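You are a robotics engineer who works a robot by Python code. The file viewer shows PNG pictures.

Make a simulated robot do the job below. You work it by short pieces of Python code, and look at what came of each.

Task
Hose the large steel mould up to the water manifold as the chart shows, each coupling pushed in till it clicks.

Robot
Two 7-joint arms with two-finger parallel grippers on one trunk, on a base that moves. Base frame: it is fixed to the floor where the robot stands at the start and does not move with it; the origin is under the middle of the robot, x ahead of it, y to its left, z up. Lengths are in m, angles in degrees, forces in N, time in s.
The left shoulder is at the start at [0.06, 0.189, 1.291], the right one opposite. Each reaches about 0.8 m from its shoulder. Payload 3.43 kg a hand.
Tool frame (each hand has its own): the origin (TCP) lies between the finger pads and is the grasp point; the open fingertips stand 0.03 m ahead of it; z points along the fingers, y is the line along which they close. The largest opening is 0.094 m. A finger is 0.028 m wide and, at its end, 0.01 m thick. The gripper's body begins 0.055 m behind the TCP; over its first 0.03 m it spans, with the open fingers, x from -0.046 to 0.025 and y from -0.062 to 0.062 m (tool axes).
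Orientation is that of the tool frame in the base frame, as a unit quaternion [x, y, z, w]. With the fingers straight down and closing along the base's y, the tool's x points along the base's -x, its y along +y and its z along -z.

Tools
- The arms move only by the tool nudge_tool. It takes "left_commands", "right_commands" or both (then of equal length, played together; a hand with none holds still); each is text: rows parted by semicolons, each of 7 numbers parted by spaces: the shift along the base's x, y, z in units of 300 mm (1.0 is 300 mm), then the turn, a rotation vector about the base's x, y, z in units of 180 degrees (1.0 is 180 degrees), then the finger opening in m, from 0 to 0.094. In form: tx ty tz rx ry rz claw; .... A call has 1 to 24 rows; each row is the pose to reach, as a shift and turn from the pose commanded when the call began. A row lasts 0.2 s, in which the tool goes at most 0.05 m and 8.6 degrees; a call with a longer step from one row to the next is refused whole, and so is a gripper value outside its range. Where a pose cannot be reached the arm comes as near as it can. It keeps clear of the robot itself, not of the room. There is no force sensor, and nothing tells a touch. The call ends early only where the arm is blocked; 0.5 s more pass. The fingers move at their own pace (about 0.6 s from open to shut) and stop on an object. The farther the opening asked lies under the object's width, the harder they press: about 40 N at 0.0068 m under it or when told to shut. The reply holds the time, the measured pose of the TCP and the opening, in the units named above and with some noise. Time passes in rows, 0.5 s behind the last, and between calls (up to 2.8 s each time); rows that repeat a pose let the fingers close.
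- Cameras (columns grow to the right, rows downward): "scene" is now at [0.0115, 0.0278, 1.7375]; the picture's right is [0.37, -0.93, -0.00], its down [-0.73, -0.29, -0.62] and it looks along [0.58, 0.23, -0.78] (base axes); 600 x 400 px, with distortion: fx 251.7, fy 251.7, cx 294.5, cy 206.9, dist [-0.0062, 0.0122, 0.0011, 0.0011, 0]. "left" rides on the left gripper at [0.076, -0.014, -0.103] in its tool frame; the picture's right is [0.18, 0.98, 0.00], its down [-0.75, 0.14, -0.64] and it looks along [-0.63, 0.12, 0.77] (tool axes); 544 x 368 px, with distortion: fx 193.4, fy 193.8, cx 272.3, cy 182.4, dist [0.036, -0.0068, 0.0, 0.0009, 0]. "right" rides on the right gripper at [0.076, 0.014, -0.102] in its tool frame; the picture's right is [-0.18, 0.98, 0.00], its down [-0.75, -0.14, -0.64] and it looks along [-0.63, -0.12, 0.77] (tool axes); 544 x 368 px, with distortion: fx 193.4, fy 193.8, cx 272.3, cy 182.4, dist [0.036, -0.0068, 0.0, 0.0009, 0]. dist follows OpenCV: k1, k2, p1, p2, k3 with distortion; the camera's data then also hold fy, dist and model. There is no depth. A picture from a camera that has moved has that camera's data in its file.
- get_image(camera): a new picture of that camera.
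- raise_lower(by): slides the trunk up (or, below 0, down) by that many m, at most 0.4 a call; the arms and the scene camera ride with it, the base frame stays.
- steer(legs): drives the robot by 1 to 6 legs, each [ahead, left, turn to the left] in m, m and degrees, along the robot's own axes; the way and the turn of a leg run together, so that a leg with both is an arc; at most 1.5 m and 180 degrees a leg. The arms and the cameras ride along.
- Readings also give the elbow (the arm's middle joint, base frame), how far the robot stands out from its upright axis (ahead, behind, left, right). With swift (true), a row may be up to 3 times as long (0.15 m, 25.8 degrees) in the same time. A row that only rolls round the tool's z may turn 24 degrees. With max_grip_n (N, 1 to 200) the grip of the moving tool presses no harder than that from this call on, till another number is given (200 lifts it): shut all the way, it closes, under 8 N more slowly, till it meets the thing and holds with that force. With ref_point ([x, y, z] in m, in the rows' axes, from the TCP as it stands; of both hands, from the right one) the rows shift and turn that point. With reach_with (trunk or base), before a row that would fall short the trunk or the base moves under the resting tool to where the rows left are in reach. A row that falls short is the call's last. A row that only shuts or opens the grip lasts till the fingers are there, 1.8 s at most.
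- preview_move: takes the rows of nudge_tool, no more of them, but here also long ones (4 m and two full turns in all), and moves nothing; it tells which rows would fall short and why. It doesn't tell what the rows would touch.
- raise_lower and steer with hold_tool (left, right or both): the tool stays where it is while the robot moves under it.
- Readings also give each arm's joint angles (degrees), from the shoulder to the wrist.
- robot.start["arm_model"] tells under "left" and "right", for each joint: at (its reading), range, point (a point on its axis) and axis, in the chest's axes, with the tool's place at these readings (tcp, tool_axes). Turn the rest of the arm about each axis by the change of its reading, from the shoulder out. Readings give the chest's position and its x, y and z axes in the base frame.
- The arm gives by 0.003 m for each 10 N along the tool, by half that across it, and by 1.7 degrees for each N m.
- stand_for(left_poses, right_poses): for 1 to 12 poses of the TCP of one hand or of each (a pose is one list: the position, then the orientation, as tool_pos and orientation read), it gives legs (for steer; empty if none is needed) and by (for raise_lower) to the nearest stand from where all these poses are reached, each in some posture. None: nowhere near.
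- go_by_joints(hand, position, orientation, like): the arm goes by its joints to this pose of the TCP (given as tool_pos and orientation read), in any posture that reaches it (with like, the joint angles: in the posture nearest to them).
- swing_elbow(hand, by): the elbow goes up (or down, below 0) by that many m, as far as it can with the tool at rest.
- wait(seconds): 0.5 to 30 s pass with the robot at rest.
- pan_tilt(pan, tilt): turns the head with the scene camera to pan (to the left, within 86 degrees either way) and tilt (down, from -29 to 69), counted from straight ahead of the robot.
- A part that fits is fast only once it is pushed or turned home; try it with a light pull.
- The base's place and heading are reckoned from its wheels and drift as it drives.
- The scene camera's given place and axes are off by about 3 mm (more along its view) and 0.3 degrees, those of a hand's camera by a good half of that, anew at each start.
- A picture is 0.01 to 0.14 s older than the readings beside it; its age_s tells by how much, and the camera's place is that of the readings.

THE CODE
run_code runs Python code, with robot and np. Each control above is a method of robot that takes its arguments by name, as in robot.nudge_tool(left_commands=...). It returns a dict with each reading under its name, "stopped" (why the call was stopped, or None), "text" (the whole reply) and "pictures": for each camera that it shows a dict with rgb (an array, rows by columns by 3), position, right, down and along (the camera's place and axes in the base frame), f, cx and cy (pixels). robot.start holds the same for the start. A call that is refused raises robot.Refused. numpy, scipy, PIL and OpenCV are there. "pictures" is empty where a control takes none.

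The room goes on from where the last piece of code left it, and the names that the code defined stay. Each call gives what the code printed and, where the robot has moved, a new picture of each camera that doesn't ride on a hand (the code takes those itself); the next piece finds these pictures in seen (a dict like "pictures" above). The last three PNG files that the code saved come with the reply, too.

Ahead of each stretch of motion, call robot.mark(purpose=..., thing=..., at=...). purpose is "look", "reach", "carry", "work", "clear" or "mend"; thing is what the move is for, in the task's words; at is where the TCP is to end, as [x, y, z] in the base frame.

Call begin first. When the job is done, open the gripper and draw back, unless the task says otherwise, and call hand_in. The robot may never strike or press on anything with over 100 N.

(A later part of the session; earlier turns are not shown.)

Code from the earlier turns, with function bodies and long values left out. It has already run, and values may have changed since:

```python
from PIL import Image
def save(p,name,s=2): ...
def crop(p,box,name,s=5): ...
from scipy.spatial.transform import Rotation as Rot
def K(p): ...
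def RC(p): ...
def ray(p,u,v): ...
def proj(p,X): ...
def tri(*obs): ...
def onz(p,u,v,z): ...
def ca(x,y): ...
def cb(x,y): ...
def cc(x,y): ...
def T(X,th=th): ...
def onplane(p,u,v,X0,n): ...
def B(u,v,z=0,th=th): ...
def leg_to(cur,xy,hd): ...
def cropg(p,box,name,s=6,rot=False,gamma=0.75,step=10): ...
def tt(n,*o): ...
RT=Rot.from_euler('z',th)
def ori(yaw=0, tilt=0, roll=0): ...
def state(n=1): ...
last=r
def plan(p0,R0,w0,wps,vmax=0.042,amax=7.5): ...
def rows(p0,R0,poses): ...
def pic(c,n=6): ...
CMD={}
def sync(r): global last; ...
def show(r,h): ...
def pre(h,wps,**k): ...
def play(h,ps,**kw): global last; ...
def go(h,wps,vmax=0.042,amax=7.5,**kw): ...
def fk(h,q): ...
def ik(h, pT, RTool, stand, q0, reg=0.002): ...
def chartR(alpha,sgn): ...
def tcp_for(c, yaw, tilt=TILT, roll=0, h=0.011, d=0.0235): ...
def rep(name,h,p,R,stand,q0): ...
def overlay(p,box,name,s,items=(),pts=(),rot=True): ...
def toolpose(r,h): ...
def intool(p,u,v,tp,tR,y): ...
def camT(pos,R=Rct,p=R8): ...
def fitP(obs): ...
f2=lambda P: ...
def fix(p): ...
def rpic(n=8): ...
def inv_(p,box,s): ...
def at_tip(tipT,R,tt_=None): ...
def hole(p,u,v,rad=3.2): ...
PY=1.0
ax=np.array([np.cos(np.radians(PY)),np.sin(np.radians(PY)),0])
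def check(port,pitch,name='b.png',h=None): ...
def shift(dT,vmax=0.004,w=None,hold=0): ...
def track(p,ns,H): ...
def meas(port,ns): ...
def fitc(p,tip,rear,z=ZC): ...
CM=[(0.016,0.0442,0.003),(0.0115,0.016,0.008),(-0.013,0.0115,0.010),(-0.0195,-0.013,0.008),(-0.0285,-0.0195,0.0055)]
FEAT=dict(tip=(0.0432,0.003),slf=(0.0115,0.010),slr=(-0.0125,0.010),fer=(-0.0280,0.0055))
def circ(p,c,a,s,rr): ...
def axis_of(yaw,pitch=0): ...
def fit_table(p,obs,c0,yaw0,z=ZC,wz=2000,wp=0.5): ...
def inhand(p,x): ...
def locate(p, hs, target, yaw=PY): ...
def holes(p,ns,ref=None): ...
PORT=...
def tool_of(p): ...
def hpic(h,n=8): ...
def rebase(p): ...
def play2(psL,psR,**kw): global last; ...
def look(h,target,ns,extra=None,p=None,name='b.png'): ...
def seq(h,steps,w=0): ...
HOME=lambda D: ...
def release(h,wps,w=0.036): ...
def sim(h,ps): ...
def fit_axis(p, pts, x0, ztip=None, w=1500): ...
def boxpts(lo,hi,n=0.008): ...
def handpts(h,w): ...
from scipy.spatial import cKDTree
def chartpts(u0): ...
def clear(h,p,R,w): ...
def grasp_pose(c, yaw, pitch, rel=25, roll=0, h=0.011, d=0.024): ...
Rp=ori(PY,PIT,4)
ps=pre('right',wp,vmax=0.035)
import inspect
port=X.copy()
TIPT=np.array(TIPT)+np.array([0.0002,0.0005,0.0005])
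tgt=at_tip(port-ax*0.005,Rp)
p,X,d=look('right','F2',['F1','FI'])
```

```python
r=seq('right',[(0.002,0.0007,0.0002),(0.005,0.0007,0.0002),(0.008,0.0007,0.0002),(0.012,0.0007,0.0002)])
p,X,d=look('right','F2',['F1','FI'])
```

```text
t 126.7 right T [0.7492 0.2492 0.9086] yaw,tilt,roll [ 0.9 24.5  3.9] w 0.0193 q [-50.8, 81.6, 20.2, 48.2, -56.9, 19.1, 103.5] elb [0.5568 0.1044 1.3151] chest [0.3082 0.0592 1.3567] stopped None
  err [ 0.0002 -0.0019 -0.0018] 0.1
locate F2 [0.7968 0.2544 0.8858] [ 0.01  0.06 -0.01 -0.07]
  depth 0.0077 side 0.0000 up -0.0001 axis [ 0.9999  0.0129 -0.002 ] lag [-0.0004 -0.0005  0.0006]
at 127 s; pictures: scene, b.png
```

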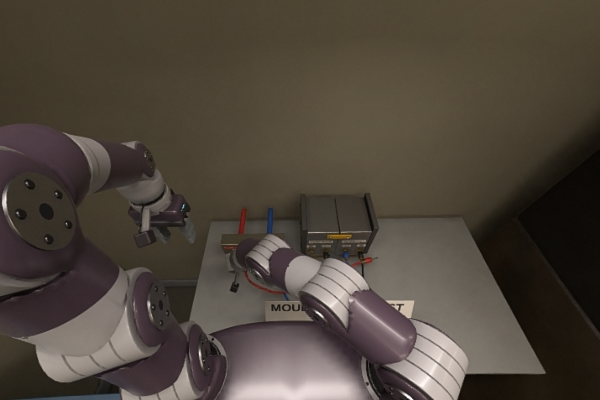

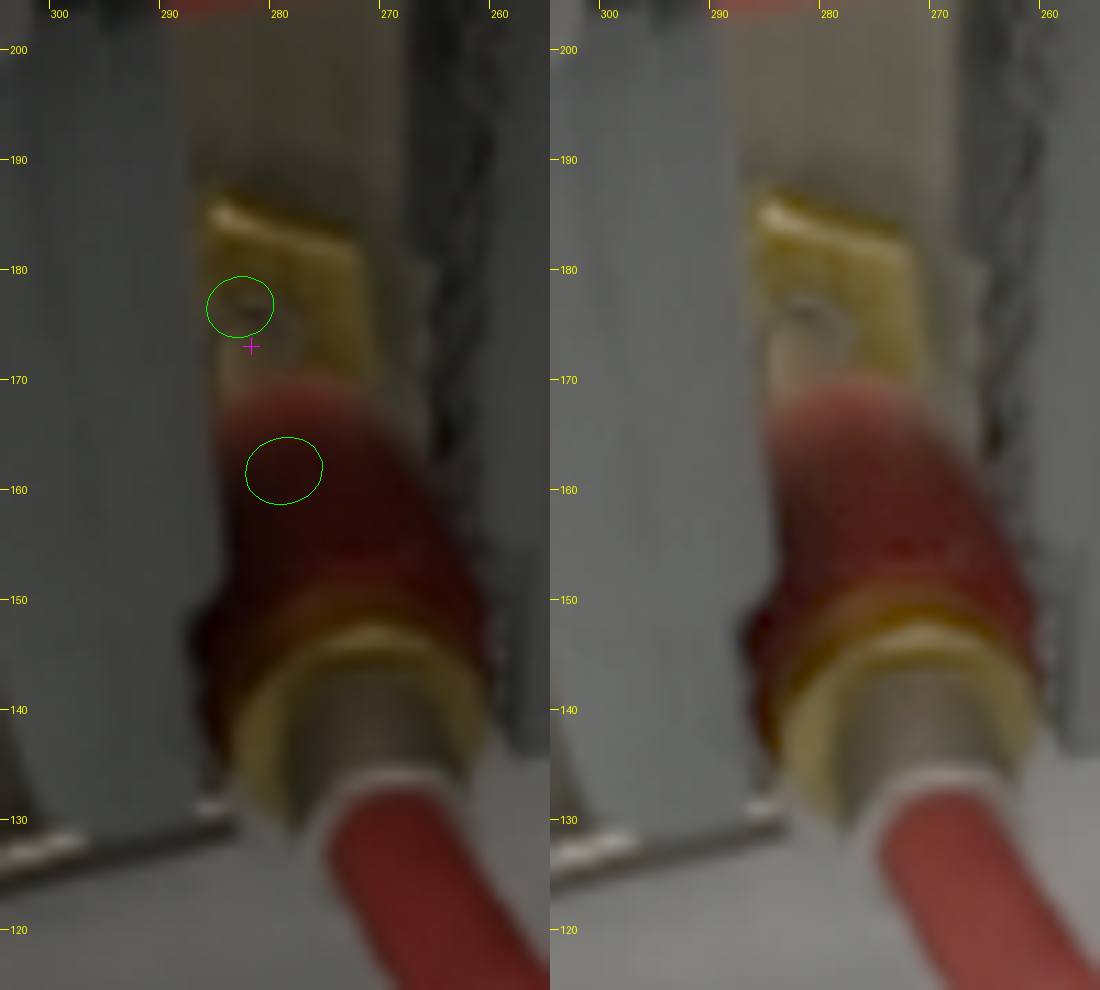

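```python
r=seq('right',HOME(0.028))
p,X,d=look('right','F2',['F1','FI'])
```

```text
t 128.4 right T [0.7706 0.2506 0.9101] yaw,tilt,roll [ 0.9 23.9  3.9] w 0.0193 q [-48.5, 87.5, 11.8, 47.3, -47.5, 20.3, 91.7] elb [0.5713 0.101  1.3044] chest [0.3056 0.0604 1.3574] stopped None
  err [-0.0064 -0.001  -0.0003] 0.63
locate F2 [0.7961 0.2536 0.8875] [0. 0.]
  depth 0.0294 side 0.0003 up -0.0011 axis [ 0.9999  0.0137 -0.0101] lag [ 0.0064  0.0002 -0.0005]
at 128 s; pictures: scene, b.png
```

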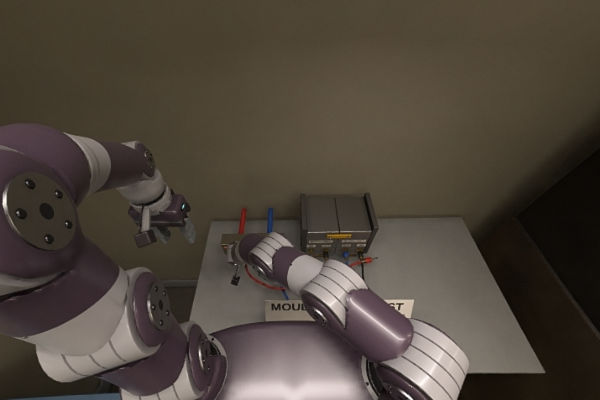

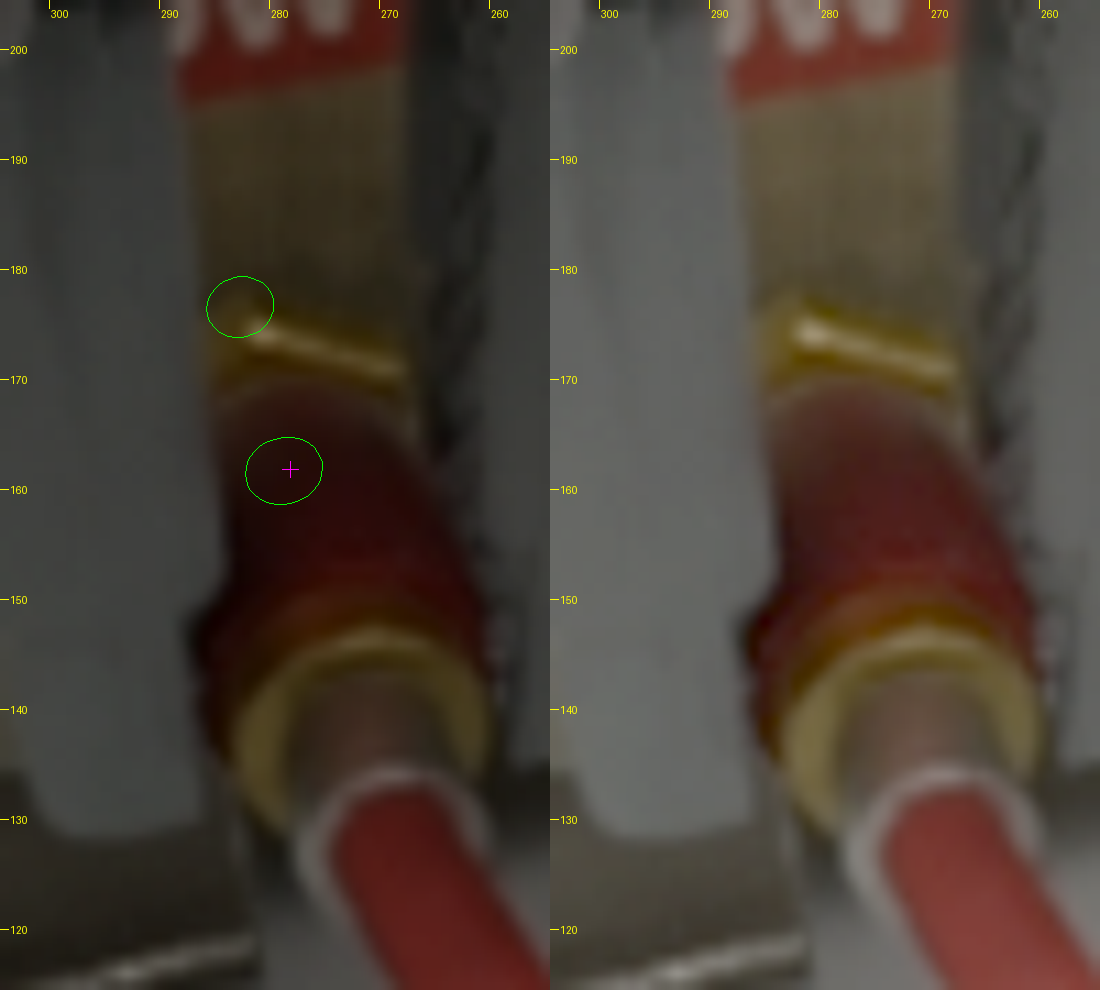

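```python
pin=p
r=seq('right',[(-0.004,0,0),(-0.008,0,0),(-0.011,0,0),(-0.0125,0,0)])
p,X,d=look('right','F2',['F1','FI'])
Image.fromarray(p['rgb'].astype(np.uint8)).resize((1088,736),Image.LANCZOS).save('a.png')
```

```text
t 129.4 right T [0.7702 0.2509 0.9096] yaw,tilt,roll [ 0.6 24.6  4.1] w 0.0193 q [-49.3, 85.3, 15.5, 46.8, -52.5, 20.1, 97.5] elb [0.568  0.1014 1.3102] chest [0.311  0.0587 1.3566] stopped None
  err [ 0.0056 -0.0005 -0.0008] 0.42
locate F2 [0.7957 0.2537 0.8862] [-0.   -0.01  0.    0.01]
  depth 0.0285 side -0.0001 up -0.0001 axis [0.9999 0.01   0.004 ] lag [-0.0045  0.0001  0.0005]
at 129 s; pictures: scene, b.png, a.png
```

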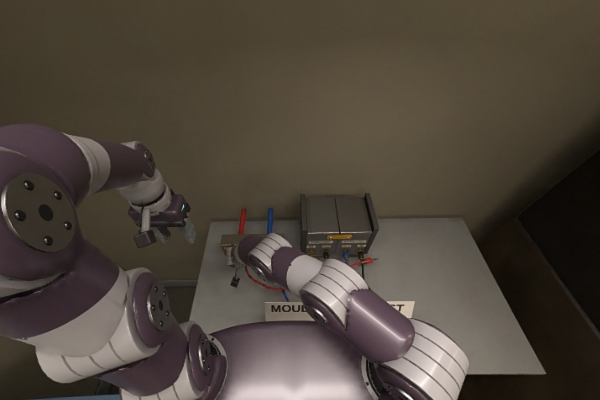

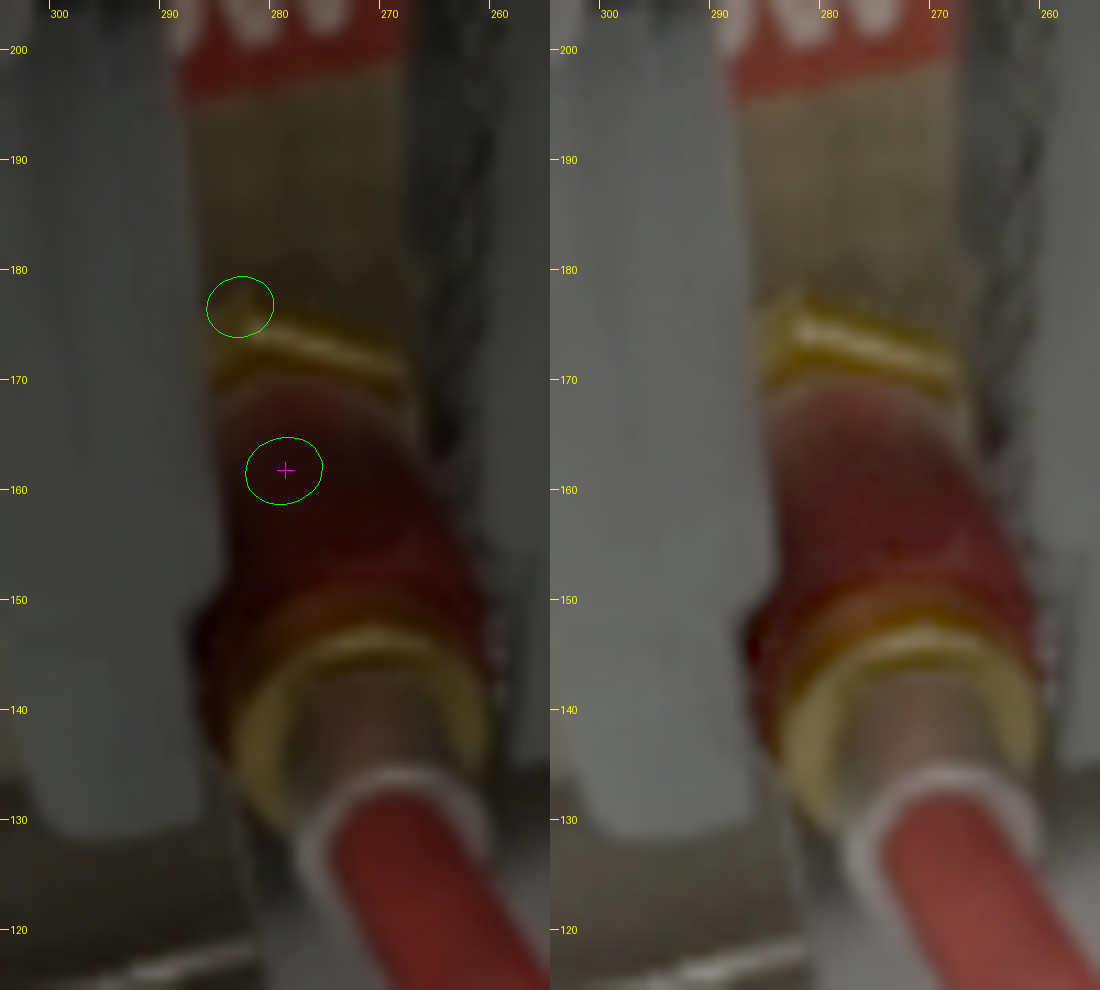

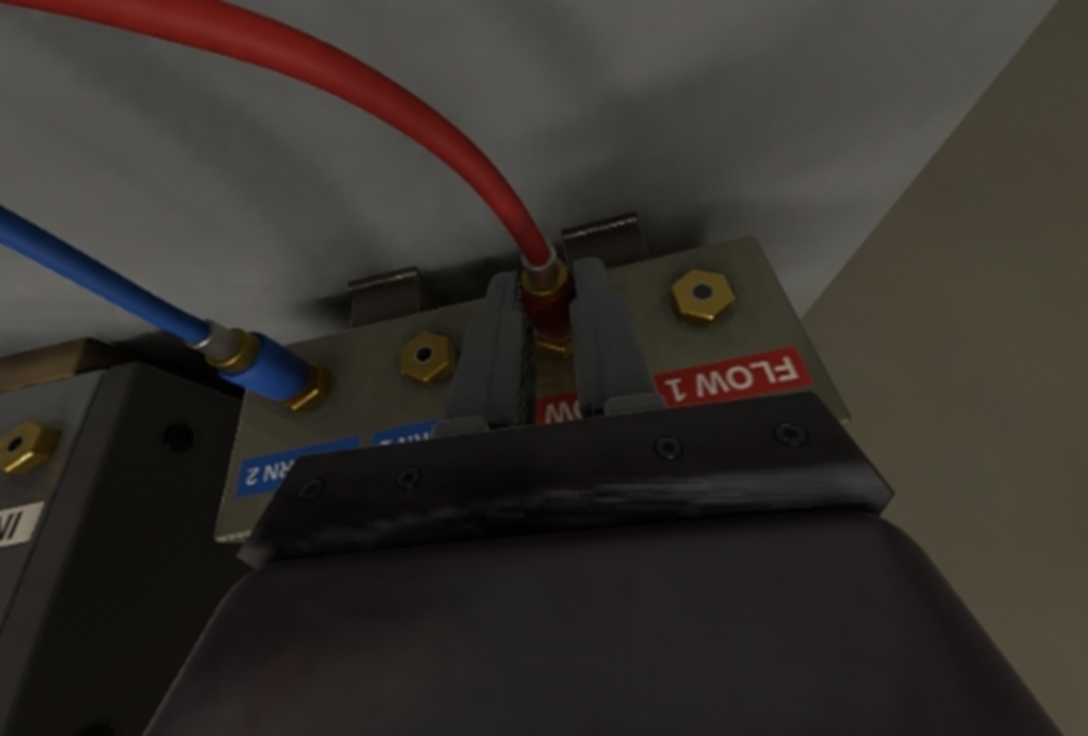

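```python
s=pic('scene')
acc=[s['rgb'].astype(float)]+[pic('scene')['rgb'].astype(float) for _ in range(7)]
s=dict(s);s['rgb']=np.mean(acc,0).astype(np.uint8)
iv=cropg(s,(320,235,400,295),'a.png',13)
```

```text
at 129 s; pictures: a.png
```

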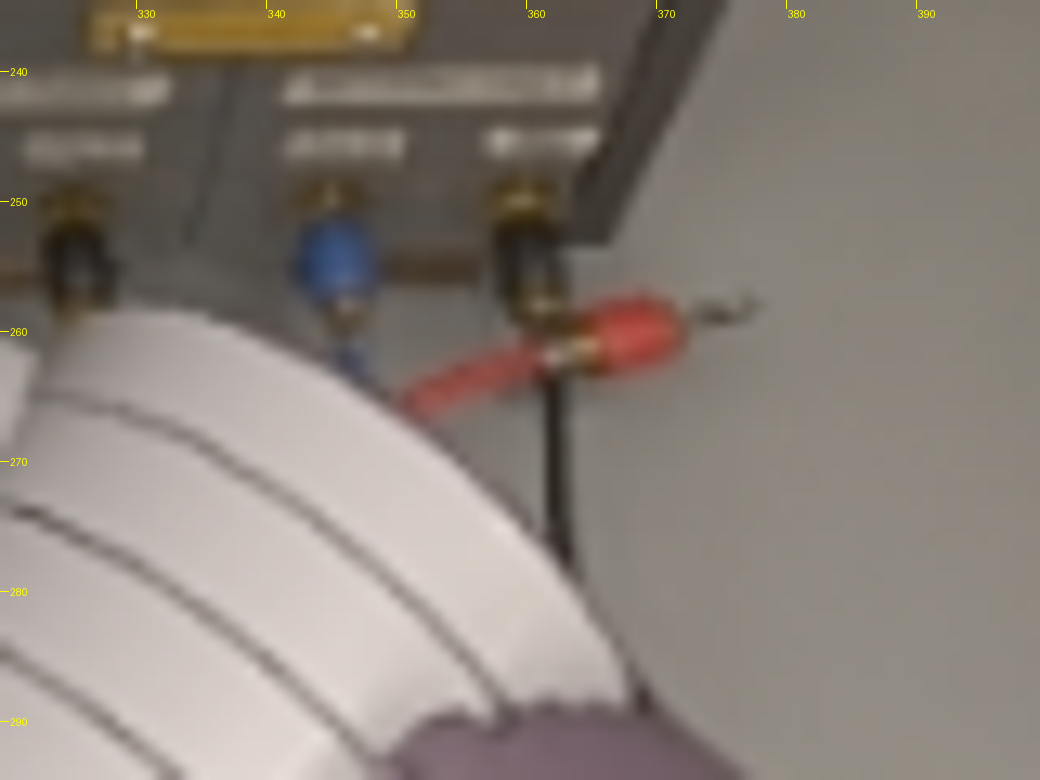

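```python
for z in (0.88,0.89,0.90):
    a=T(onz(*iv(755,303),z));b=T(onz(*iv(640,335),z));c=T(onz(*iv(545,355),z));h_=T(onz(*iv(410,405),z))
    print(z,a,b,c,h_,np.degrees(np.arctan2(*(a-c)[[1,0]])),np.linalg.norm(a-c))
print(T(onz(*iv(530,260),0.886)),T(onz(*iv(335,260),0.886)),T(onz(*iv(80,265),0.886)),T(onz(*iv(550,450),0.88)))
print(PORT)
print([ (j['range']) for j in robot.start['arm_model']['right']['joints']] if 'joints' in robot.start['arm_model']['right'] else robot.start['arm_model']['right'])
```

```text
0.88 [ 0.7848 -0.2758  0.88  ] [ 0.7741 -0.2383  0.88  ] [ 0.7676 -0.2081  0.88  ] [ 0.7513 -0.1646  0.88  ] -75.70962726806061 0.06987970550567822
0.89 [ 0.7799 -0.2722  0.89  ] [ 0.7693 -0.2351  0.89  ] [ 0.7628 -0.2052  0.89  ] [ 0.7467 -0.1621  0.89  ] -75.70962726806067 0.06912285826744927
0.9 [ 0.7749 -0.2685  0.9   ] [ 0.7645 -0.2319  0.9   ] [ 0.758  -0.2023  0.9   ] [ 0.7421 -0.1597  0.9   ] -75.70962726806057 0.0683660110292204
[ 0.7965 -0.207   0.886 ] [ 0.7966 -0.1467  0.886 ] [ 0.795  -0.0677  0.886 ] [ 0.7368 -0.2045  0.88  ]
{'F1': array([0.7954, 0.3105, 0.8863]), 'F2': array([0.7965, 0.2505, 0.8863]), 'R1': array([0.7975, 0.1905, 0.8863]), 'R2': array([0.7986, 0.1305, 0.8863]), 'FI': array([ 0.801 , -0.0095,  0.8863]), 'FO': array([ 0.802 , -0.0695,  0.8863]), 'MO': array([ 0.8034, -0.1495,  0.8863]), 'MI': array([ 0.8045, -0.2095,  0.8863])}
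{'at': [-7.75, -2.88, 7.84, 130.24, 0.0, 44.79, 7.75], 'range': [[-129.0, 129.0], [-18.0, 155.0], [-26.0, 95.0], [2.0, 147.0], [-164.0, 164.0], [-115.0, 55.0], [-172.0, 172.0]], 'point': [[0.0591, -0.1889, -0.0996], [0.059, -0.1889, 0.0004], [0.051, -0.19, 0.159], [0.0987, -0.1835, 0.3142], [0.1835, -0.172, 0.2773], [0.3121, -0.1545, 0.1469], [0.3121, -0.1545, 0.0769]], 'axis': [[0.0008, 0.0001, -1.0], [-0.1349, 0.9909, 0.0], [-0.1349, 0.9909, 0.0], [-0.1349, 0.9909, 0.0], [0.6987, 0.0951, -0.709], [-0.1349, 0.9909, -0.0001], [0.0009, 0.0001, -1.0]], 'slides': [False, False, False, False, False, False, False], 'tcp': [0.3122, -0.1545, -0.0581], 'tool_axes': [[-1.0, 0.0, -0.0009], [0.0, 1.0, 0.0001], [0.0009, 0.0001, -1.0]]}
at 129 s; pictures: none, as the robot has not moved
```

```python
q0=np.array(last['right_joint angles'])
c=np.array([0.765,-0.232,0.90])
for st in [(0.308,0.057,1.357,-0.2),(0.308,-0.03,1.357,-0.2),(0.308,-0.12,1.357,-0.2),(0.308,-0.2,1.357,-0.2)]:
    for roll in(-30,30):
        pg,Rg=grasp_pose(c,-76,0,25,roll)
        print(roll,'finger dir',T(Rg.apply([0,0,1])).round(2))
        for qs in ([-10,50,30,80,0,0,-30],[-10,50,30,80,90,-30,60],[-10,50,30,80,-90,-30,-60]):
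            q=rep('grasp','right',T(pg),Rg,st,qs)
    Rp_=ori(PY,25,0)
    rep('FI','right',T(at_tip(PORT['FI']+ax*0.028,Rp_)),Rp_,st,q0)
    rep('FI pre','right',T(at_tip(PORT['FI']-ax*0.026,Rp_)),Rp_,st,q0)
    print()
```

```text
-30 finger dir [-0.34 -0.52 -0.78]
grasp (0.308, 0.057, 1.357, -0.2) [ -3  91   7  52 144 -60 -82] 0.000 0.0 elb [ 0.68 -0.12  1.3 ] wr [ 0.84 -0.11  1.08]
grasp (0.308, 0.057, 1.357, -0.2) [ -3  91   7  52 144 -60 -82] 0.000 0.0 elb [ 0.68 -0.12  1.3 ] wr [ 0.84 -0.11  1.08]
grasp (0.308, 0.057, 1.357, -0.2) [   0   87  -12  110 -117   27 -170] 0.044 30.6 elb [ 0.69 -0.13  1.38] wr [ 0.7  -0.13  1.1 ]
30 finger dir [ 0.54 -0.3  -0.78]
grasp (0.308, 0.057, 1.357, -0.2) [  6  57  54  75  20 -44  57] 0.000 0.0 elb [ 0.63 -0.16  1.35] wr [ 0.64 -0.16  1.08]
grasp (0.308, 0.057, 1.357, -0.2) [  6  61  47  81  19 -46  58] 0.000 0.0 elb [ 0.64 -0.16  1.35] wr [ 0.64 -0.16  1.08]
grasp (0.308, 0.057, 1.357, -0.2) [   6   58   52   77 -160   45 -123] 0.000 0.0 elb [ 0.64 -0.16  1.35] wr [ 0.64 -0.16  1.08]
FI (0.308, 0.057, 1.357, -0.2) [-21  47  91  17 -81   8  98] 0.000 0.0 elb [ 0.55 -0.06  1.33] wr [ 0.69 -0.01  1.1 ]
FI pre (0.308, 0.057, 1.357, -0.2) [ -24   38   93   34 -134   13  156] 0.000 0.0 elb [ 0.54 -0.05  1.35] wr [ 0.63 -0.01  1.1 ]

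-30 finger dir [-0.34 -0.52 -0.78]
grasp (0.308, -0.03, 1.357, -0.2) [-13  94   5  47 152 -66 -79] 0.000 0.0 elb [ 0.67 -0.15  1.29] wr [ 0.84 -0.11  1.08]
grasp (0.308, -0.03, 1.357, -0.2) [-13  94   5  47 152 -66 -79] 0.000 0.0 elb [ 0.67 -0.15  1.29] wr [ 0.84 -0.11  1.08]
grasp (0.308, -0.03, 1.357, -0.2) [ -12   86  -12  109 -107   24 -170] 0.046 31.1 elb [ 0.68 -0.16  1.38] wr [ 0.7  -0.15  1.11]
30 finger dir [ 0.54 -0.3  -0.78]
grasp (0.308, -0.03, 1.357, -0.2) [-12  56  56  73  37 -42  58] 0.000 0.0 elb [ 0.63 -0.17  1.35] wr [ 0.64 -0.16  1.08]
grasp (0.308, -0.03, 1.357, -0.2) [-12  60  48  79  36 -44  61] 0.000 0.0 elb [ 0.64 -0.16  1.35] wr [ 0.64 -0.16  1.08]
grasp (0.308, -0.03, 1.357, -0.2) [ -12   60   47   79 -144   44 -119] 0.000 0.0 elb [ 0.64 -0.16  1.35] wr [ 0.64 -0.16  1.08]
FI (0.308, -0.03, 1.357, -0.2) [-33  55  70  31 -80  13 109] 0.000 0.0 elb [ 0.57 -0.09  1.33] wr [ 0.69 -0.01  1.1 ]
FI pre (0.308, -0.03, 1.357, -0.2) [-38  46  89  24 -84  15 117] 0.000 0.0 elb [ 0.53 -0.09  1.33] wr [ 0.63 -0.01  1.1 ]

-30 finger dir [-0.34 -0.52 -0.78]
grasp (0.308, -0.12, 1.357, -0.2) [-23 105  -2  33 159 -78 -78] 0.000 0.0 elb [ 0.65 -0.19  1.25] wr [ 0.84 -0.11  1.08]
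grasp (0.308, -0.12, 1.357, -0.2) [-23 105  -2  33 159 -78 -78] 0.000 0.0 elb [ 0.65 -0.19  1.25] wr [ 0.84 -0.11  1.08]
grasp (0.308, -0.12, 1.357, -0.2) [ -11   87  -12   91 -162  -24 -113] 0.031 38.7 elb [ 0.68 -0.25  1.37] wr [ 0.78 -0.23  1.12]
30 finger dir [ 0.54 -0.3  -0.78]
grasp (0.308, -0.12, 1.357, -0.2) [-28  60  49  71  57 -38  54] 0.000 0.0 elb [ 0.61 -0.18  1.35] wr [ 0.64 -0.16  1.08]
grasp (0.308, -0.12, 1.357, -0.2) [-28  63  43  76  55 -39  56] 0.000 0.0 elb [ 0.62 -0.17  1.35] wr [ 0.64 -0.16  1.08]
grasp (0.308, -0.12, 1.357, -0.2) [ -28   66   38   80 -126   40 -122] 0.000 0.0 elb [ 0.62 -0.17  1.35] wr [ 0.64 -0.16  1.08]
FI (0.308, -0.12, 1.357, -0.2) [-43  71  37  46 -70  17 108] 0.000 0.0 elb [ 0.58 -0.11  1.33] wr [ 0.69 -0.01  1.1 ]
FI pre (0.308, -0.12, 1.357, -0.2) [-48  60  57  41 -76  19 119] 0.000 0.0 elb [ 0.54 -0.11  1.33] wr [ 0.63 -0.01  1.1 ]

-30 finger dir [-0.34 -0.52 -0.78]
grasp (0.308, -0.2, 1.357, -0.2) [-31 116 -12  20 162 -88 -75] 0.011 3.6 elb [ 0.61 -0.24  1.21] wr [ 0.82 -0.12  1.09]
grasp (0.308, -0.2, 1.357, -0.2) [-31 116 -12  20 162 -88 -75] 0.011 3.6 elb [ 0.61 -0.24  1.21] wr [ 0.82 -0.12  1.09]
grasp (0.308, -0.2, 1.357, -0.2) [ -20   92  -12   76 -162  -41 -100] 0.032 37.4 elb [ 0.67 -0.28  1.35] wr [ 0.8  -0.23  1.12]
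30 finger dir [ 0.54 -0.3  -0.78]
grasp (0.308, -0.2, 1.357, -0.2) [-40  67  37  70  76 -36  44] 0.000 0.0 elb [ 0.59 -0.2   1.35] wr [ 0.64 -0.16  1.08]
grasp (0.308, -0.2, 1.357, -0.2) [-40  69  33  73  75 -37  46] 0.000 0.0 elb [ 0.59 -0.2   1.35] wr [ 0.64 -0.16  1.08]
grasp (0.308, -0.2, 1.357, -0.2) [ -40   72   25   79 -107   37 -132] 0.000 0.0 elb [ 0.6  -0.2   1.35] wr [ 0.64 -0.16  1.08]
FI (0.308, -0.2, 1.357, -0.2) [-50  90  10  44 -46  26  89] 0.000 0.0 elb [ 0.57 -0.15  1.3 ] wr [ 0.69 -0.01  1.1 ]
FI pre (0.308, -0.2, 1.357, -0.2) [-55  79  23  49 -59  23 108] 0.000 0.0 elb [ 0.54 -0.14  1.32] wr [ 0.63 -0.01  1.1 ]

at 129 s; pictures: none, as the robot has not moved
```

```python
Rr=CMD['right'][1]
ps,t=release('right',[(B(0.73,0.235,1.07),Rr,0.036)])
sim('right',ps)
print(clear('right',B(0.73,0.06,1.07),Rr,0.036))
```

```text
7 every row is in reach
[-50  86  14  47 -50  20  95] 0.0 0.0 [0.57 0.1  1.31] [0.68 0.24 1.1 ] [0.77 0.25 0.91]
[-50  86  14  47 -50  20  95] 0.0 0.0 [0.57 0.1  1.31] [0.68 0.24 1.1 ] [0.77 0.25 0.91]
[-51  80  18  50 -54  20  99] 0.0 0.0 [0.57 0.11 1.33] [0.67 0.24 1.12] [0.76 0.25 0.93]
[-52  69  24  57 -57  19 104] 0.0 0.0 [0.56 0.11 1.37] [0.66 0.24 1.15] [0.75 0.25 0.97]
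[-52  59  27  64 -58  19 105] 0.0 0.0 [0.55 0.1  1.41] [0.65 0.23 1.2 ] [0.74 0.25 1.01]
[-52  51  28  71 -57  20 104] 0.0 0.0 [0.55 0.09 1.45] [0.65 0.22 1.24] [0.73 0.24 1.05]
[-52  48  27  75 -56  20 103] 0.0 0.0 [0.54 0.09 1.47] [0.65 0.22 1.26] [0.73 0.23 1.07]
{'fing': np.float64(0.149), 'zmin': np.float64(1.035), 'body': np.float64(0.132), 'flange': np.float64(0.116), 'wrist': np.float64(0.143), 'cam': np.float64(0.052)}
at 129 s; pictures: scene
```

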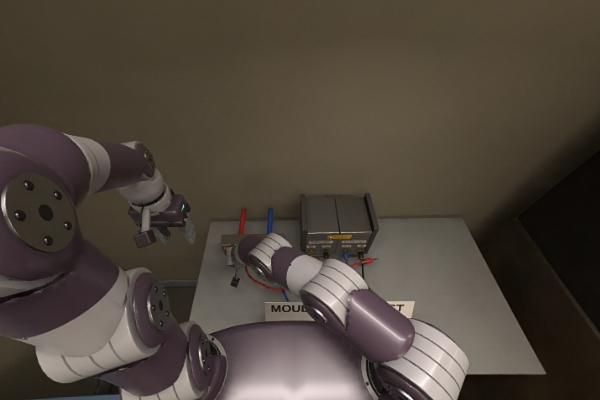

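```python
robot.mark(purpose='clear',thing='red hose coupling in manifold FLOW 2',at=[float(x) for x in ps[-1][0]])
r=play('right',ps)
if not r['stopped']:
    robot.mark(purpose='reach',thing='free coupling of the red hose',at=[float(x) for x in B(0.73,0.058,1.07)])
    r=robot.steer(legs=[[0,-0.177,0]]);sync(r);show(r,'right');print(r['stopped'])
p1=hpic('right')
Image.fromarray(p1['rgb'].astype(np.uint8)).resize((1088,736),Image.LANCZOS).rotate(180).save('a.png')
s=pic('scene');iv=cropg(s,(160,180,380,330),'b.png',5)
```

```text
t 131.4 right T [0.7315 0.2338 1.0707] yaw,tilt,roll [ 0.7 24.4  4.1] w 0.0363 q [-51.4, 49.0, 24.3, 76.9, -57.1, 19.4, 104.3] elb [0.5406 0.092  1.4736] chest [0.3084 0.0596 1.3571] stopped None
  err [ 0.0015 -0.0012  0.0007] 0.31
t 133.1 right T [0.7305 0.0585 1.0695] yaw,tilt,roll [ 0.9 24.3  3.7] w 0.0363 q [-51.4, 49.2, 24.0, 76.9, -56.7, 19.6, 104.0] elb [ 0.5399 -0.089   1.4747] chest [ 0.3078 -0.1148  1.3566] stopped None
None
at 133 s; pictures: scene, a.png, b.png
```

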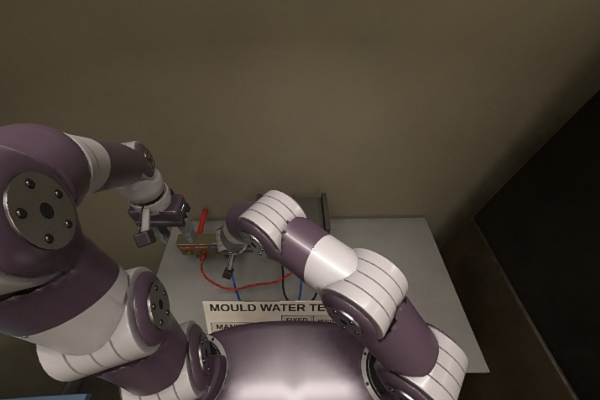

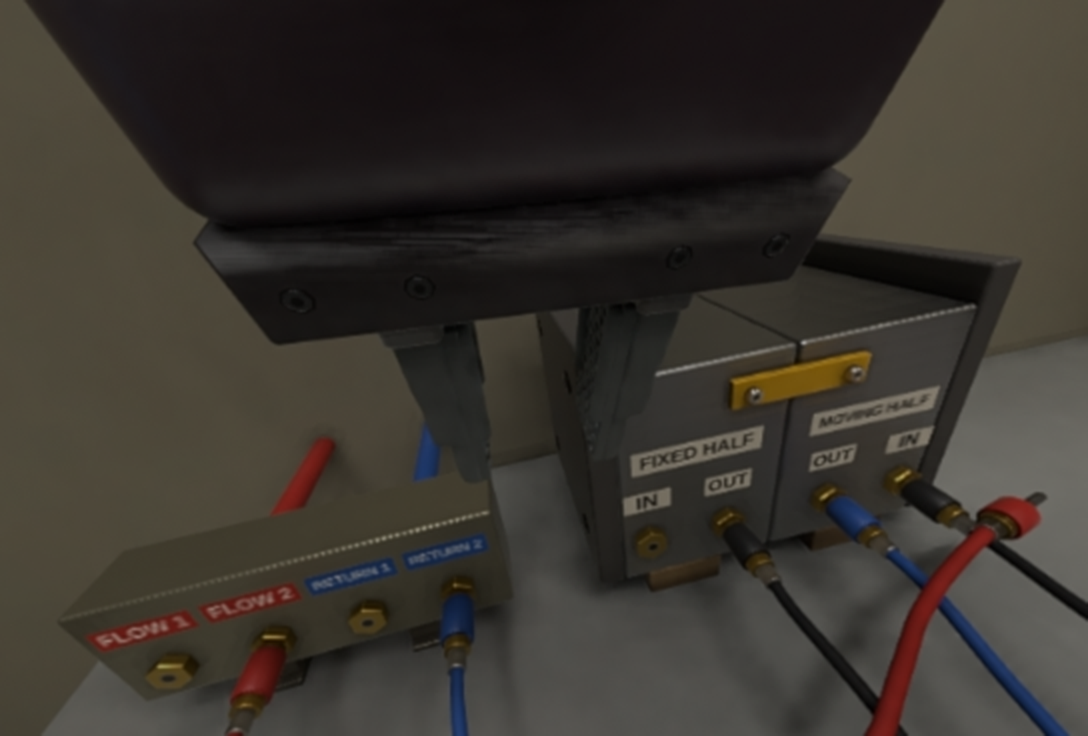

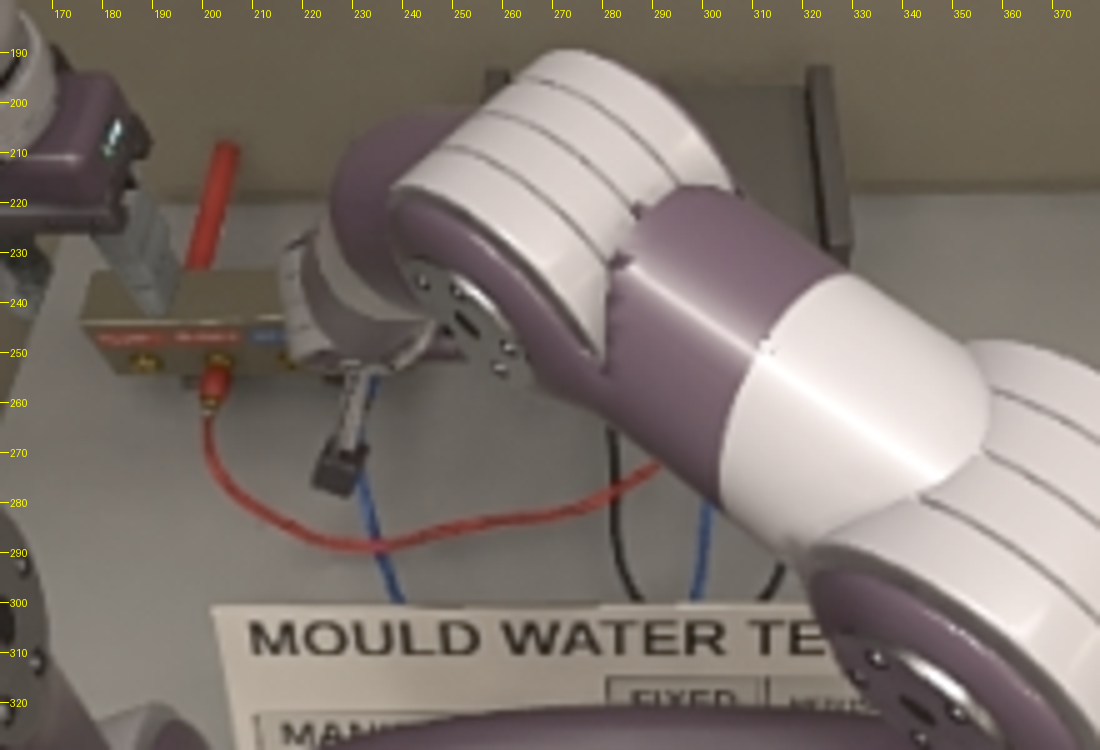

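```python
iv1=cropg(p1,(10,85,110,145),'a.png',10,True)
print(FEAT,CM)
hs=holes(p1,['F1','R1','FI']);print(hs);Xf=locate(p1,hs,'FI')
```

```text
{'tip': (0.0432, 0.003), 'slf': (0.0115, 0.01), 'slr': (-0.0125, 0.01), 'fer': (-0.028, 0.0055)} [(0.016, 0.0442, 0.003), (0.0115, 0.016, 0.008), (-0.013, 0.0115, 0.01), (-0.0195, -0.013, 0.008), (-0.0285, -0.0195, 0.0055)]
{'F1': (np.float64(459.2842680379238), np.float64(28.253414751727462)), 'R1': (np.float64(359.53942232630754), np.float64(55.79078844652615)), 'FI': (np.float64(216.82119433897134), np.float64(93.92026234035208))}
locate FI [ 0.8013 -0.0071  0.8856] [ 0.08  0.   -0.1   0.15  0.02 -0.17]
at 133 s; pictures: a.png
```

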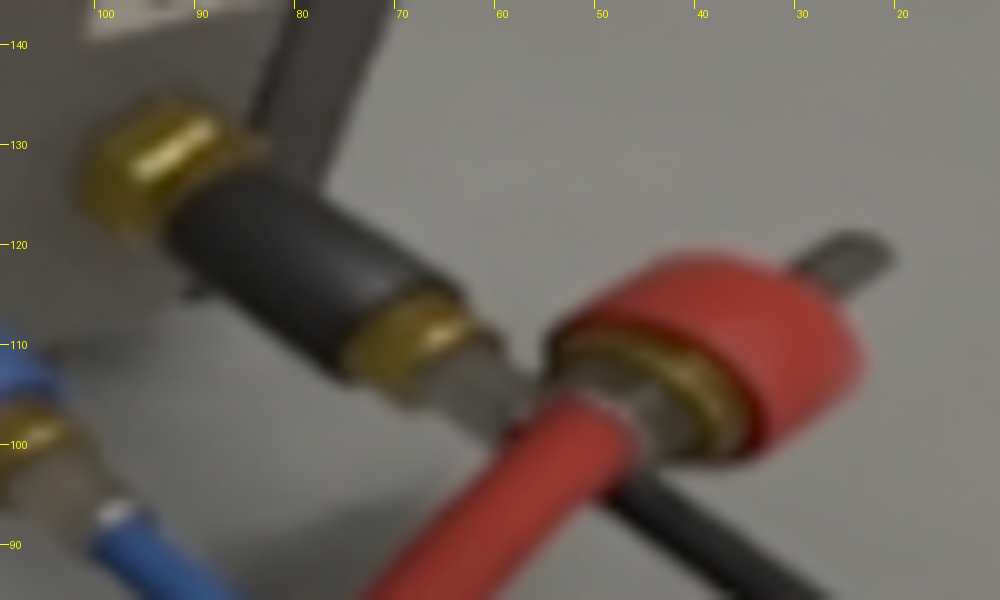

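```python
def x2(px,a,b):
    o,d=ray(*px);o=T(o);d=T(d);a=np.array(a);e=np.array(b)-a;e/=np.linalg.norm(e)
    t=np.linalg.lstsq(np.array([d,-e]).T,a-o,rcond=None)[0];P=o+d*t[0];Q=a+e*t[1];print(P,Q,np.linalg.norm(P-Q));return P
tip=x2(iv1(857,252),(0.7848,-0.2758,0.88),(0.7749,-0.2685,0.9))
sl=x2(iv1(705,358),(0.7741,-0.2383,0.88),(0.7645,-0.2319,0.9))
fe=x2(iv1(585,425),(0.7676,-0.2081,0.88),(0.758,-0.2023,0.9))
print('black sleeve',T(onz(*iv1(305,275),0.886)),'black hose',T(onz(*iv1(630,495),0.884)))
x=fit_axis(p1,[(p1,0.043,iv1(857,252)[1:]),(p1,0.0,iv1(705,358)[1:]),(p1,-0.0285,iv1(585,425)[1:])],[*sl,-76,0],ztip=tip[2])
overlay(p1,(10,85,110,145),'a.png',10,[(B(*x[:3]),axis_of(*x[3:]),CM)])
```

```text
[ 0.775  -0.2739  0.8848] [ 0.7811 -0.2731  0.8875] 0.00669776824643532
[ 0.7647 -0.2361  0.8866] [ 0.7699 -0.2355  0.8888] 0.005637013642045687
[ 0.7555 -0.2039  0.8943] [ 0.7598 -0.2034  0.8962] 0.0047275091985331495
black sleeve [ 0.7887 -0.2068  0.886 ] black hose [ 0.7521 -0.2095  0.884 ]
fit [  0.7635  -0.2325   0.8897 -74.6626  -6.5773] [-0.15 -0.17  0.35  0.39 -0.21 -0.22  0.  ]
at 133 s; pictures: a.png
```

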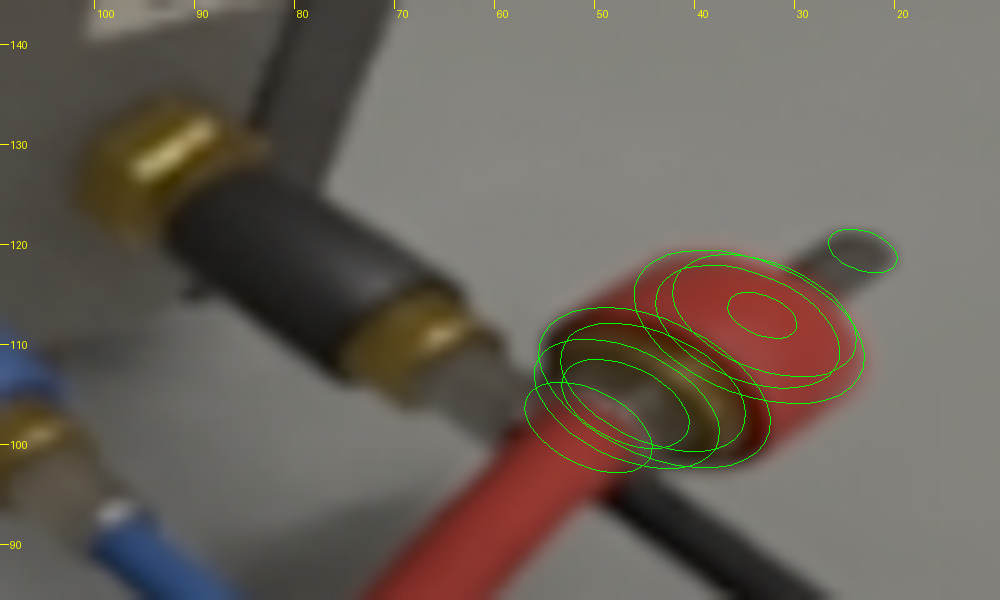

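```python
mould=np.vstack([boxpts([0.812,-0.25,0.83],[0.95,0.02,1.02],0.005),boxpts([0.803,-0.262,0.83],[0.96,-0.235,1.042],0.004),boxpts([0.803,0.018,0.83],[0.96,0.045,1.042],0.004)])
MD=cKDTree(mould)
def clearM(h,p,R,w):
    return {k:round(float(MD.query(RT.inv().apply(R.apply(v)+p))[0].min()),3) for k,v in handpts(h,w).items()}
def fl(d):return {k:float(v) for k,v in d.items()}
xr=x.copy()
st=np.r_[T(last['chest position']),-0.2];q0=np.array(last['right_joint angles'])
for roll in (20,25,30):
    pg,Rg=grasp_pose(xr[:3],xr[3],xr[4],25,roll)
    fd=Rg.apply([0,0,1]);pp=pg-fd*0.05+np.array([0,0,0.02])
    print(roll,T(pg),T(pp),fl(clear('right',pg,Rg,0.034)),clearM('right',pg,Rg,0.034));print('   ',fl(clear('right',pp,Rg,0.034)),clearM('right',pp,Rg,0.034))
roll=25
pg,Rg=grasp_pose(xr[:3],xr[3],xr[4],25,roll);fd=Rg.apply([0,0,1]);pp=pg-fd*0.06+np.array([0,0,0.03])
qg=rep('pre','right',T(pp),Rg,st,[-28,55,45,78,57,-38,54])
def fkT(h,q,st):
    a,b,pts,_=fk(h,q);Rc=Rot.from_euler('z',st[3],degrees=True);return B(*(Rc.apply(a)+st[:3])),RT*Rc*Rot.from_matrix(b)
for t in np.linspace(0,1,11):
    P_,R_=fkT('right',q0+(qg-q0)*t,st);c1=fl(clear('right',P_,R_,0.036));c2=clearM('right',P_,R_,0.036)
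    print(round(t,1),T(P_).round(3),'chart',min(v for k,v in c1.items() if k!='zmin'),'mould',min(c2.values()),c1['zmin'])
```

```text
20 [ 0.7533 -0.2266  0.9134] [ 0.7341 -0.2152  0.9781] {'fing': 0.153, 'zmin': 0.8733, 'body': 0.125, 'flange': 0.103, 'wrist': 0.071, 'cam': 0.161} {'fing': 0.009, 'body': 0.016, 'flange': 0.057, 'wrist': 0.096, 'cam': 0.07}
    {'fing': 0.146, 'zmin': 0.938, 'body': 0.09, 'flange': 0.083, 'wrist': 0.079, 'cam': 0.121} {'fing': 0.031, 'body': 0.041, 'flange': 0.096, 'wrist': 0.148, 'cam': 0.094}
25 [ 0.7514 -0.2271  0.9126] [ 0.7287 -0.2164  0.9758] {'fing': 0.147, 'zmin': 0.8714, 'body': 0.115, 'flange': 0.094, 'wrist': 0.055, 'cam': 0.156} {'fing': 0.012, 'body': 0.024, 'flange': 0.067, 'wrist': 0.106, 'cam': 0.077}
    {'fing': 0.142, 'zmin': 0.9347, 'body': 0.082, 'flange': 0.064, 'wrist': 0.057, 'cam': 0.111} {'fing': 0.036, 'body': 0.05, 'flange': 0.105, 'wrist': 0.157, 'cam': 0.104}
30 [ 0.7496 -0.2275  0.9116] [ 0.7234 -0.2175  0.973 ] {'fing': 0.142, 'zmin': 0.8697, 'body': 0.105, 'flange': 0.089, 'wrist': 0.039, 'cam': 0.15} {'fing': 0.014, 'body': 0.032, 'flange': 0.077, 'wrist': 0.118, 'cam': 0.084}
    {'fing': 0.135, 'zmin': 0.9311, 'body': 0.076, 'flange': 0.047, 'wrist': 0.036, 'cam': 0.101} {'fing': 0.04, 'body': 0.06, 'flange': 0.115, 'wrist': 0.165, 'cam': 0.113}
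pre [ 0.3078 -0.1148  1.3566 -0.2   ] [-27  41  49  90  51 -30  57] 0.000 0.0 elb [ 0.6  -0.19  1.44] wr [ 0.63 -0.17  1.17]
0.0 [0.731 0.058 1.07 ] chart 0.053 mould 0.047 1.0354
0.1 [0.719 0.041 1.052] chart 0.047 mould 0.062 1.0156
0.2 [0.71  0.027 1.038] chart 0.045 mould 0.066 1.0009
0.3 [0.707 0.014 1.028] chart 0.046 mould 0.067 0.9899
0.4 [ 0.708 -0.002  1.02 ] chart 0.051 mould 0.062 0.9815
0.5 [ 0.714 -0.022  1.013] chart 0.058 mould 0.056 0.9745
0.6 [ 0.722 -0.047  1.007] chart 0.068 mould 0.051 0.9682
0.7 [ 0.73  -0.079  1.002] chart 0.079 mould 0.041 0.9625
0.8 [ 0.734 -0.119  0.998] chart 0.079 mould 0.036 0.9576
0.9 [ 0.733 -0.164  0.995] chart 0.076 mould 0.037 0.954
1.0 [ 0.724 -0.214  0.994] chart 0.066 mould 0.04 0.9529
at 133 s; pictures: none, as the robot has not moved
```

```python
robot.mark(purpose='reach',thing='free coupling of the red hose',at=[float(v) for v in pg])
r=robot.go_by_joints(hand='right',position=[float(v) for v in pp],orientation=[float(v) for v in Rg.as_quat()],like=[float(v) for v in qg])
sync(r);show(r,'right');print(r['stopped'])
p2=hpic('right')
Image.fromarray(p2['rgb'].astype(np.uint8)).resize((1088,736),Image.LANCZOS).rotate(180).save('a.png')
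uv=proj(p2,B(*xr[:3]));print(uv)
box2=(int(uv[0])-40,int(uv[1])-35,int(uv[0])+40,int(uv[1])+45)
iv2=overlay(p2,box2,'b.png',12,[(B(*xr[:3]),axis_of(*xr[3:]),CM)])
```

```text
t 135.5 right T [ 0.7242 -0.2154  0.9937] yaw,tilt,roll [-77.6  17.5  24.9] w 0.0363 q [-27.5, 41.7, 47.0, 92.0, 50.9, -30.7, 58.3] elb [ 0.6018 -0.1865  1.4411] chest [ 0.307  -0.119   1.3578] stopped None
None
[260.9979 105.7593]
at 136 s; pictures: scene, a.png, b.png
```

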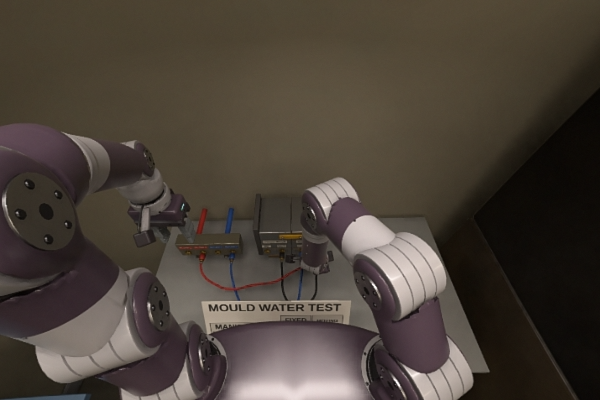

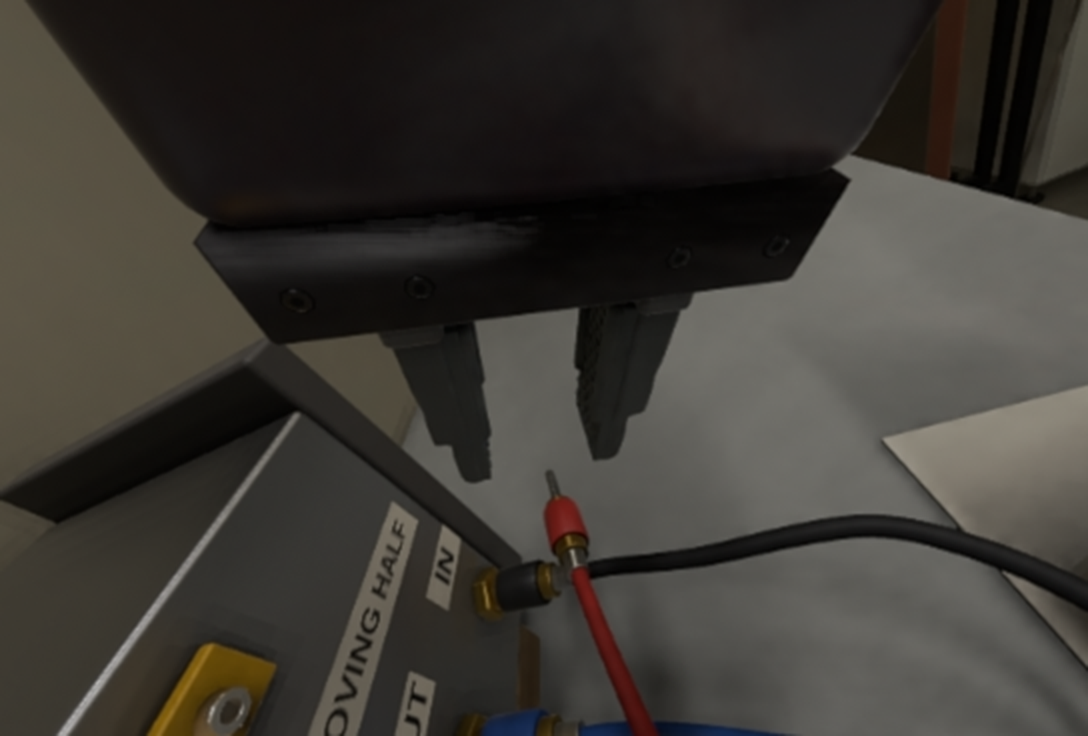

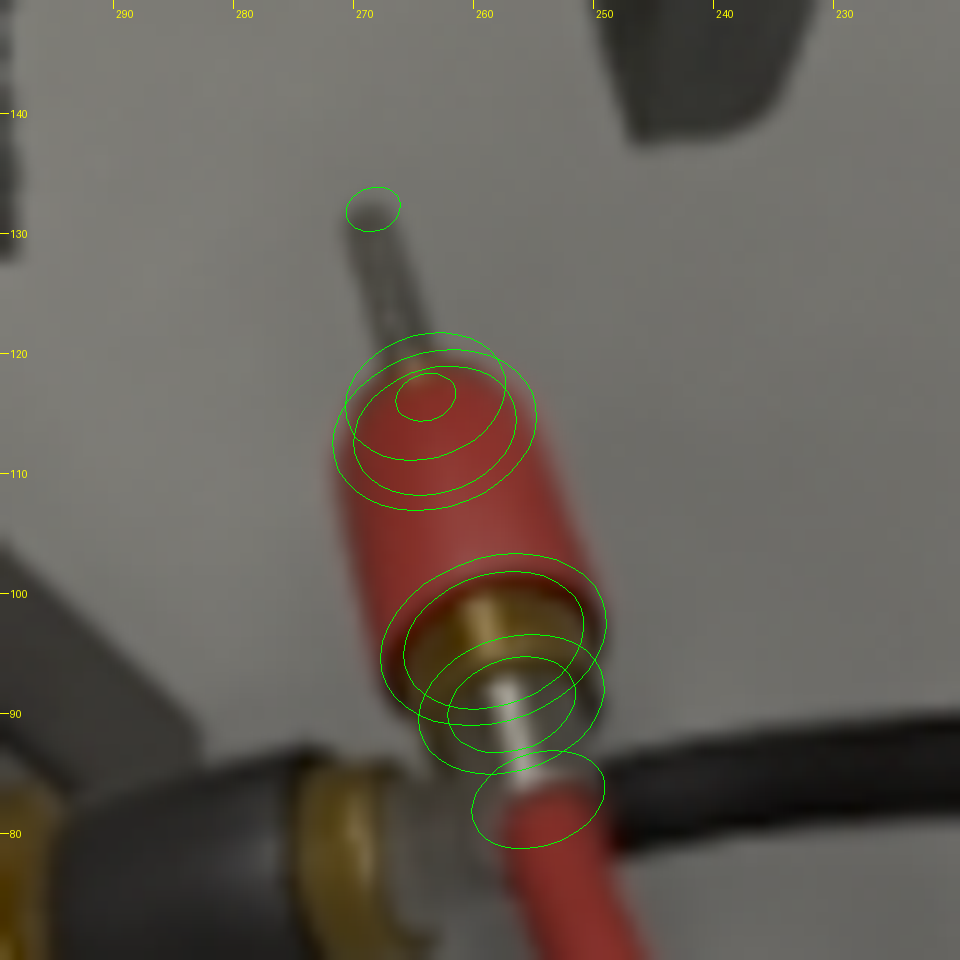

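```python
x=fit_axis(p1,[(p1,0.043,iv1(857,252)[1:]),(p1,0.0,iv1(705,358)[1:]),(p1,-0.0285,iv1(585,425)[1:]),(p2,0.0435,iv2(372,224)[1:]),(p2,-0.001,iv2(465,548)[1:]),(p2,-0.0285,iv2(550,822)[1:])],xr)
overlay(p2,box2,'b.png',12,[(B(*x[:3]),axis_of(*x[3:]),CM)])
xr=x.copy()
pg,Rg=grasp_pose(xr[:3],xr[3],xr[4],25,25);fd=Rg.apply([0,0,1])
rebase(p2);CMD['right']=(CMD['right'][0],CMD['right'][1],0.036)
ps=pre('right',[(pg-fd*0.035,Rg,0.033)],vmax=0.03)
print(T(pg),T(CMD['right'][0]))
```

```text
fit [  0.7619  -0.2293   0.8924 -74.3078  -6.7091] [ 0.01  0.03  0.35  0.41 -0.3  -0.34 -0.22  0.13 -0.25 -0.01  0.28 -0.05
  0.  ]
2 every row is in reach
[ 0.7499 -0.2239  0.9153] [ 0.724  -0.2133  0.996 ]
at 136 s; pictures: scene, b.png
```

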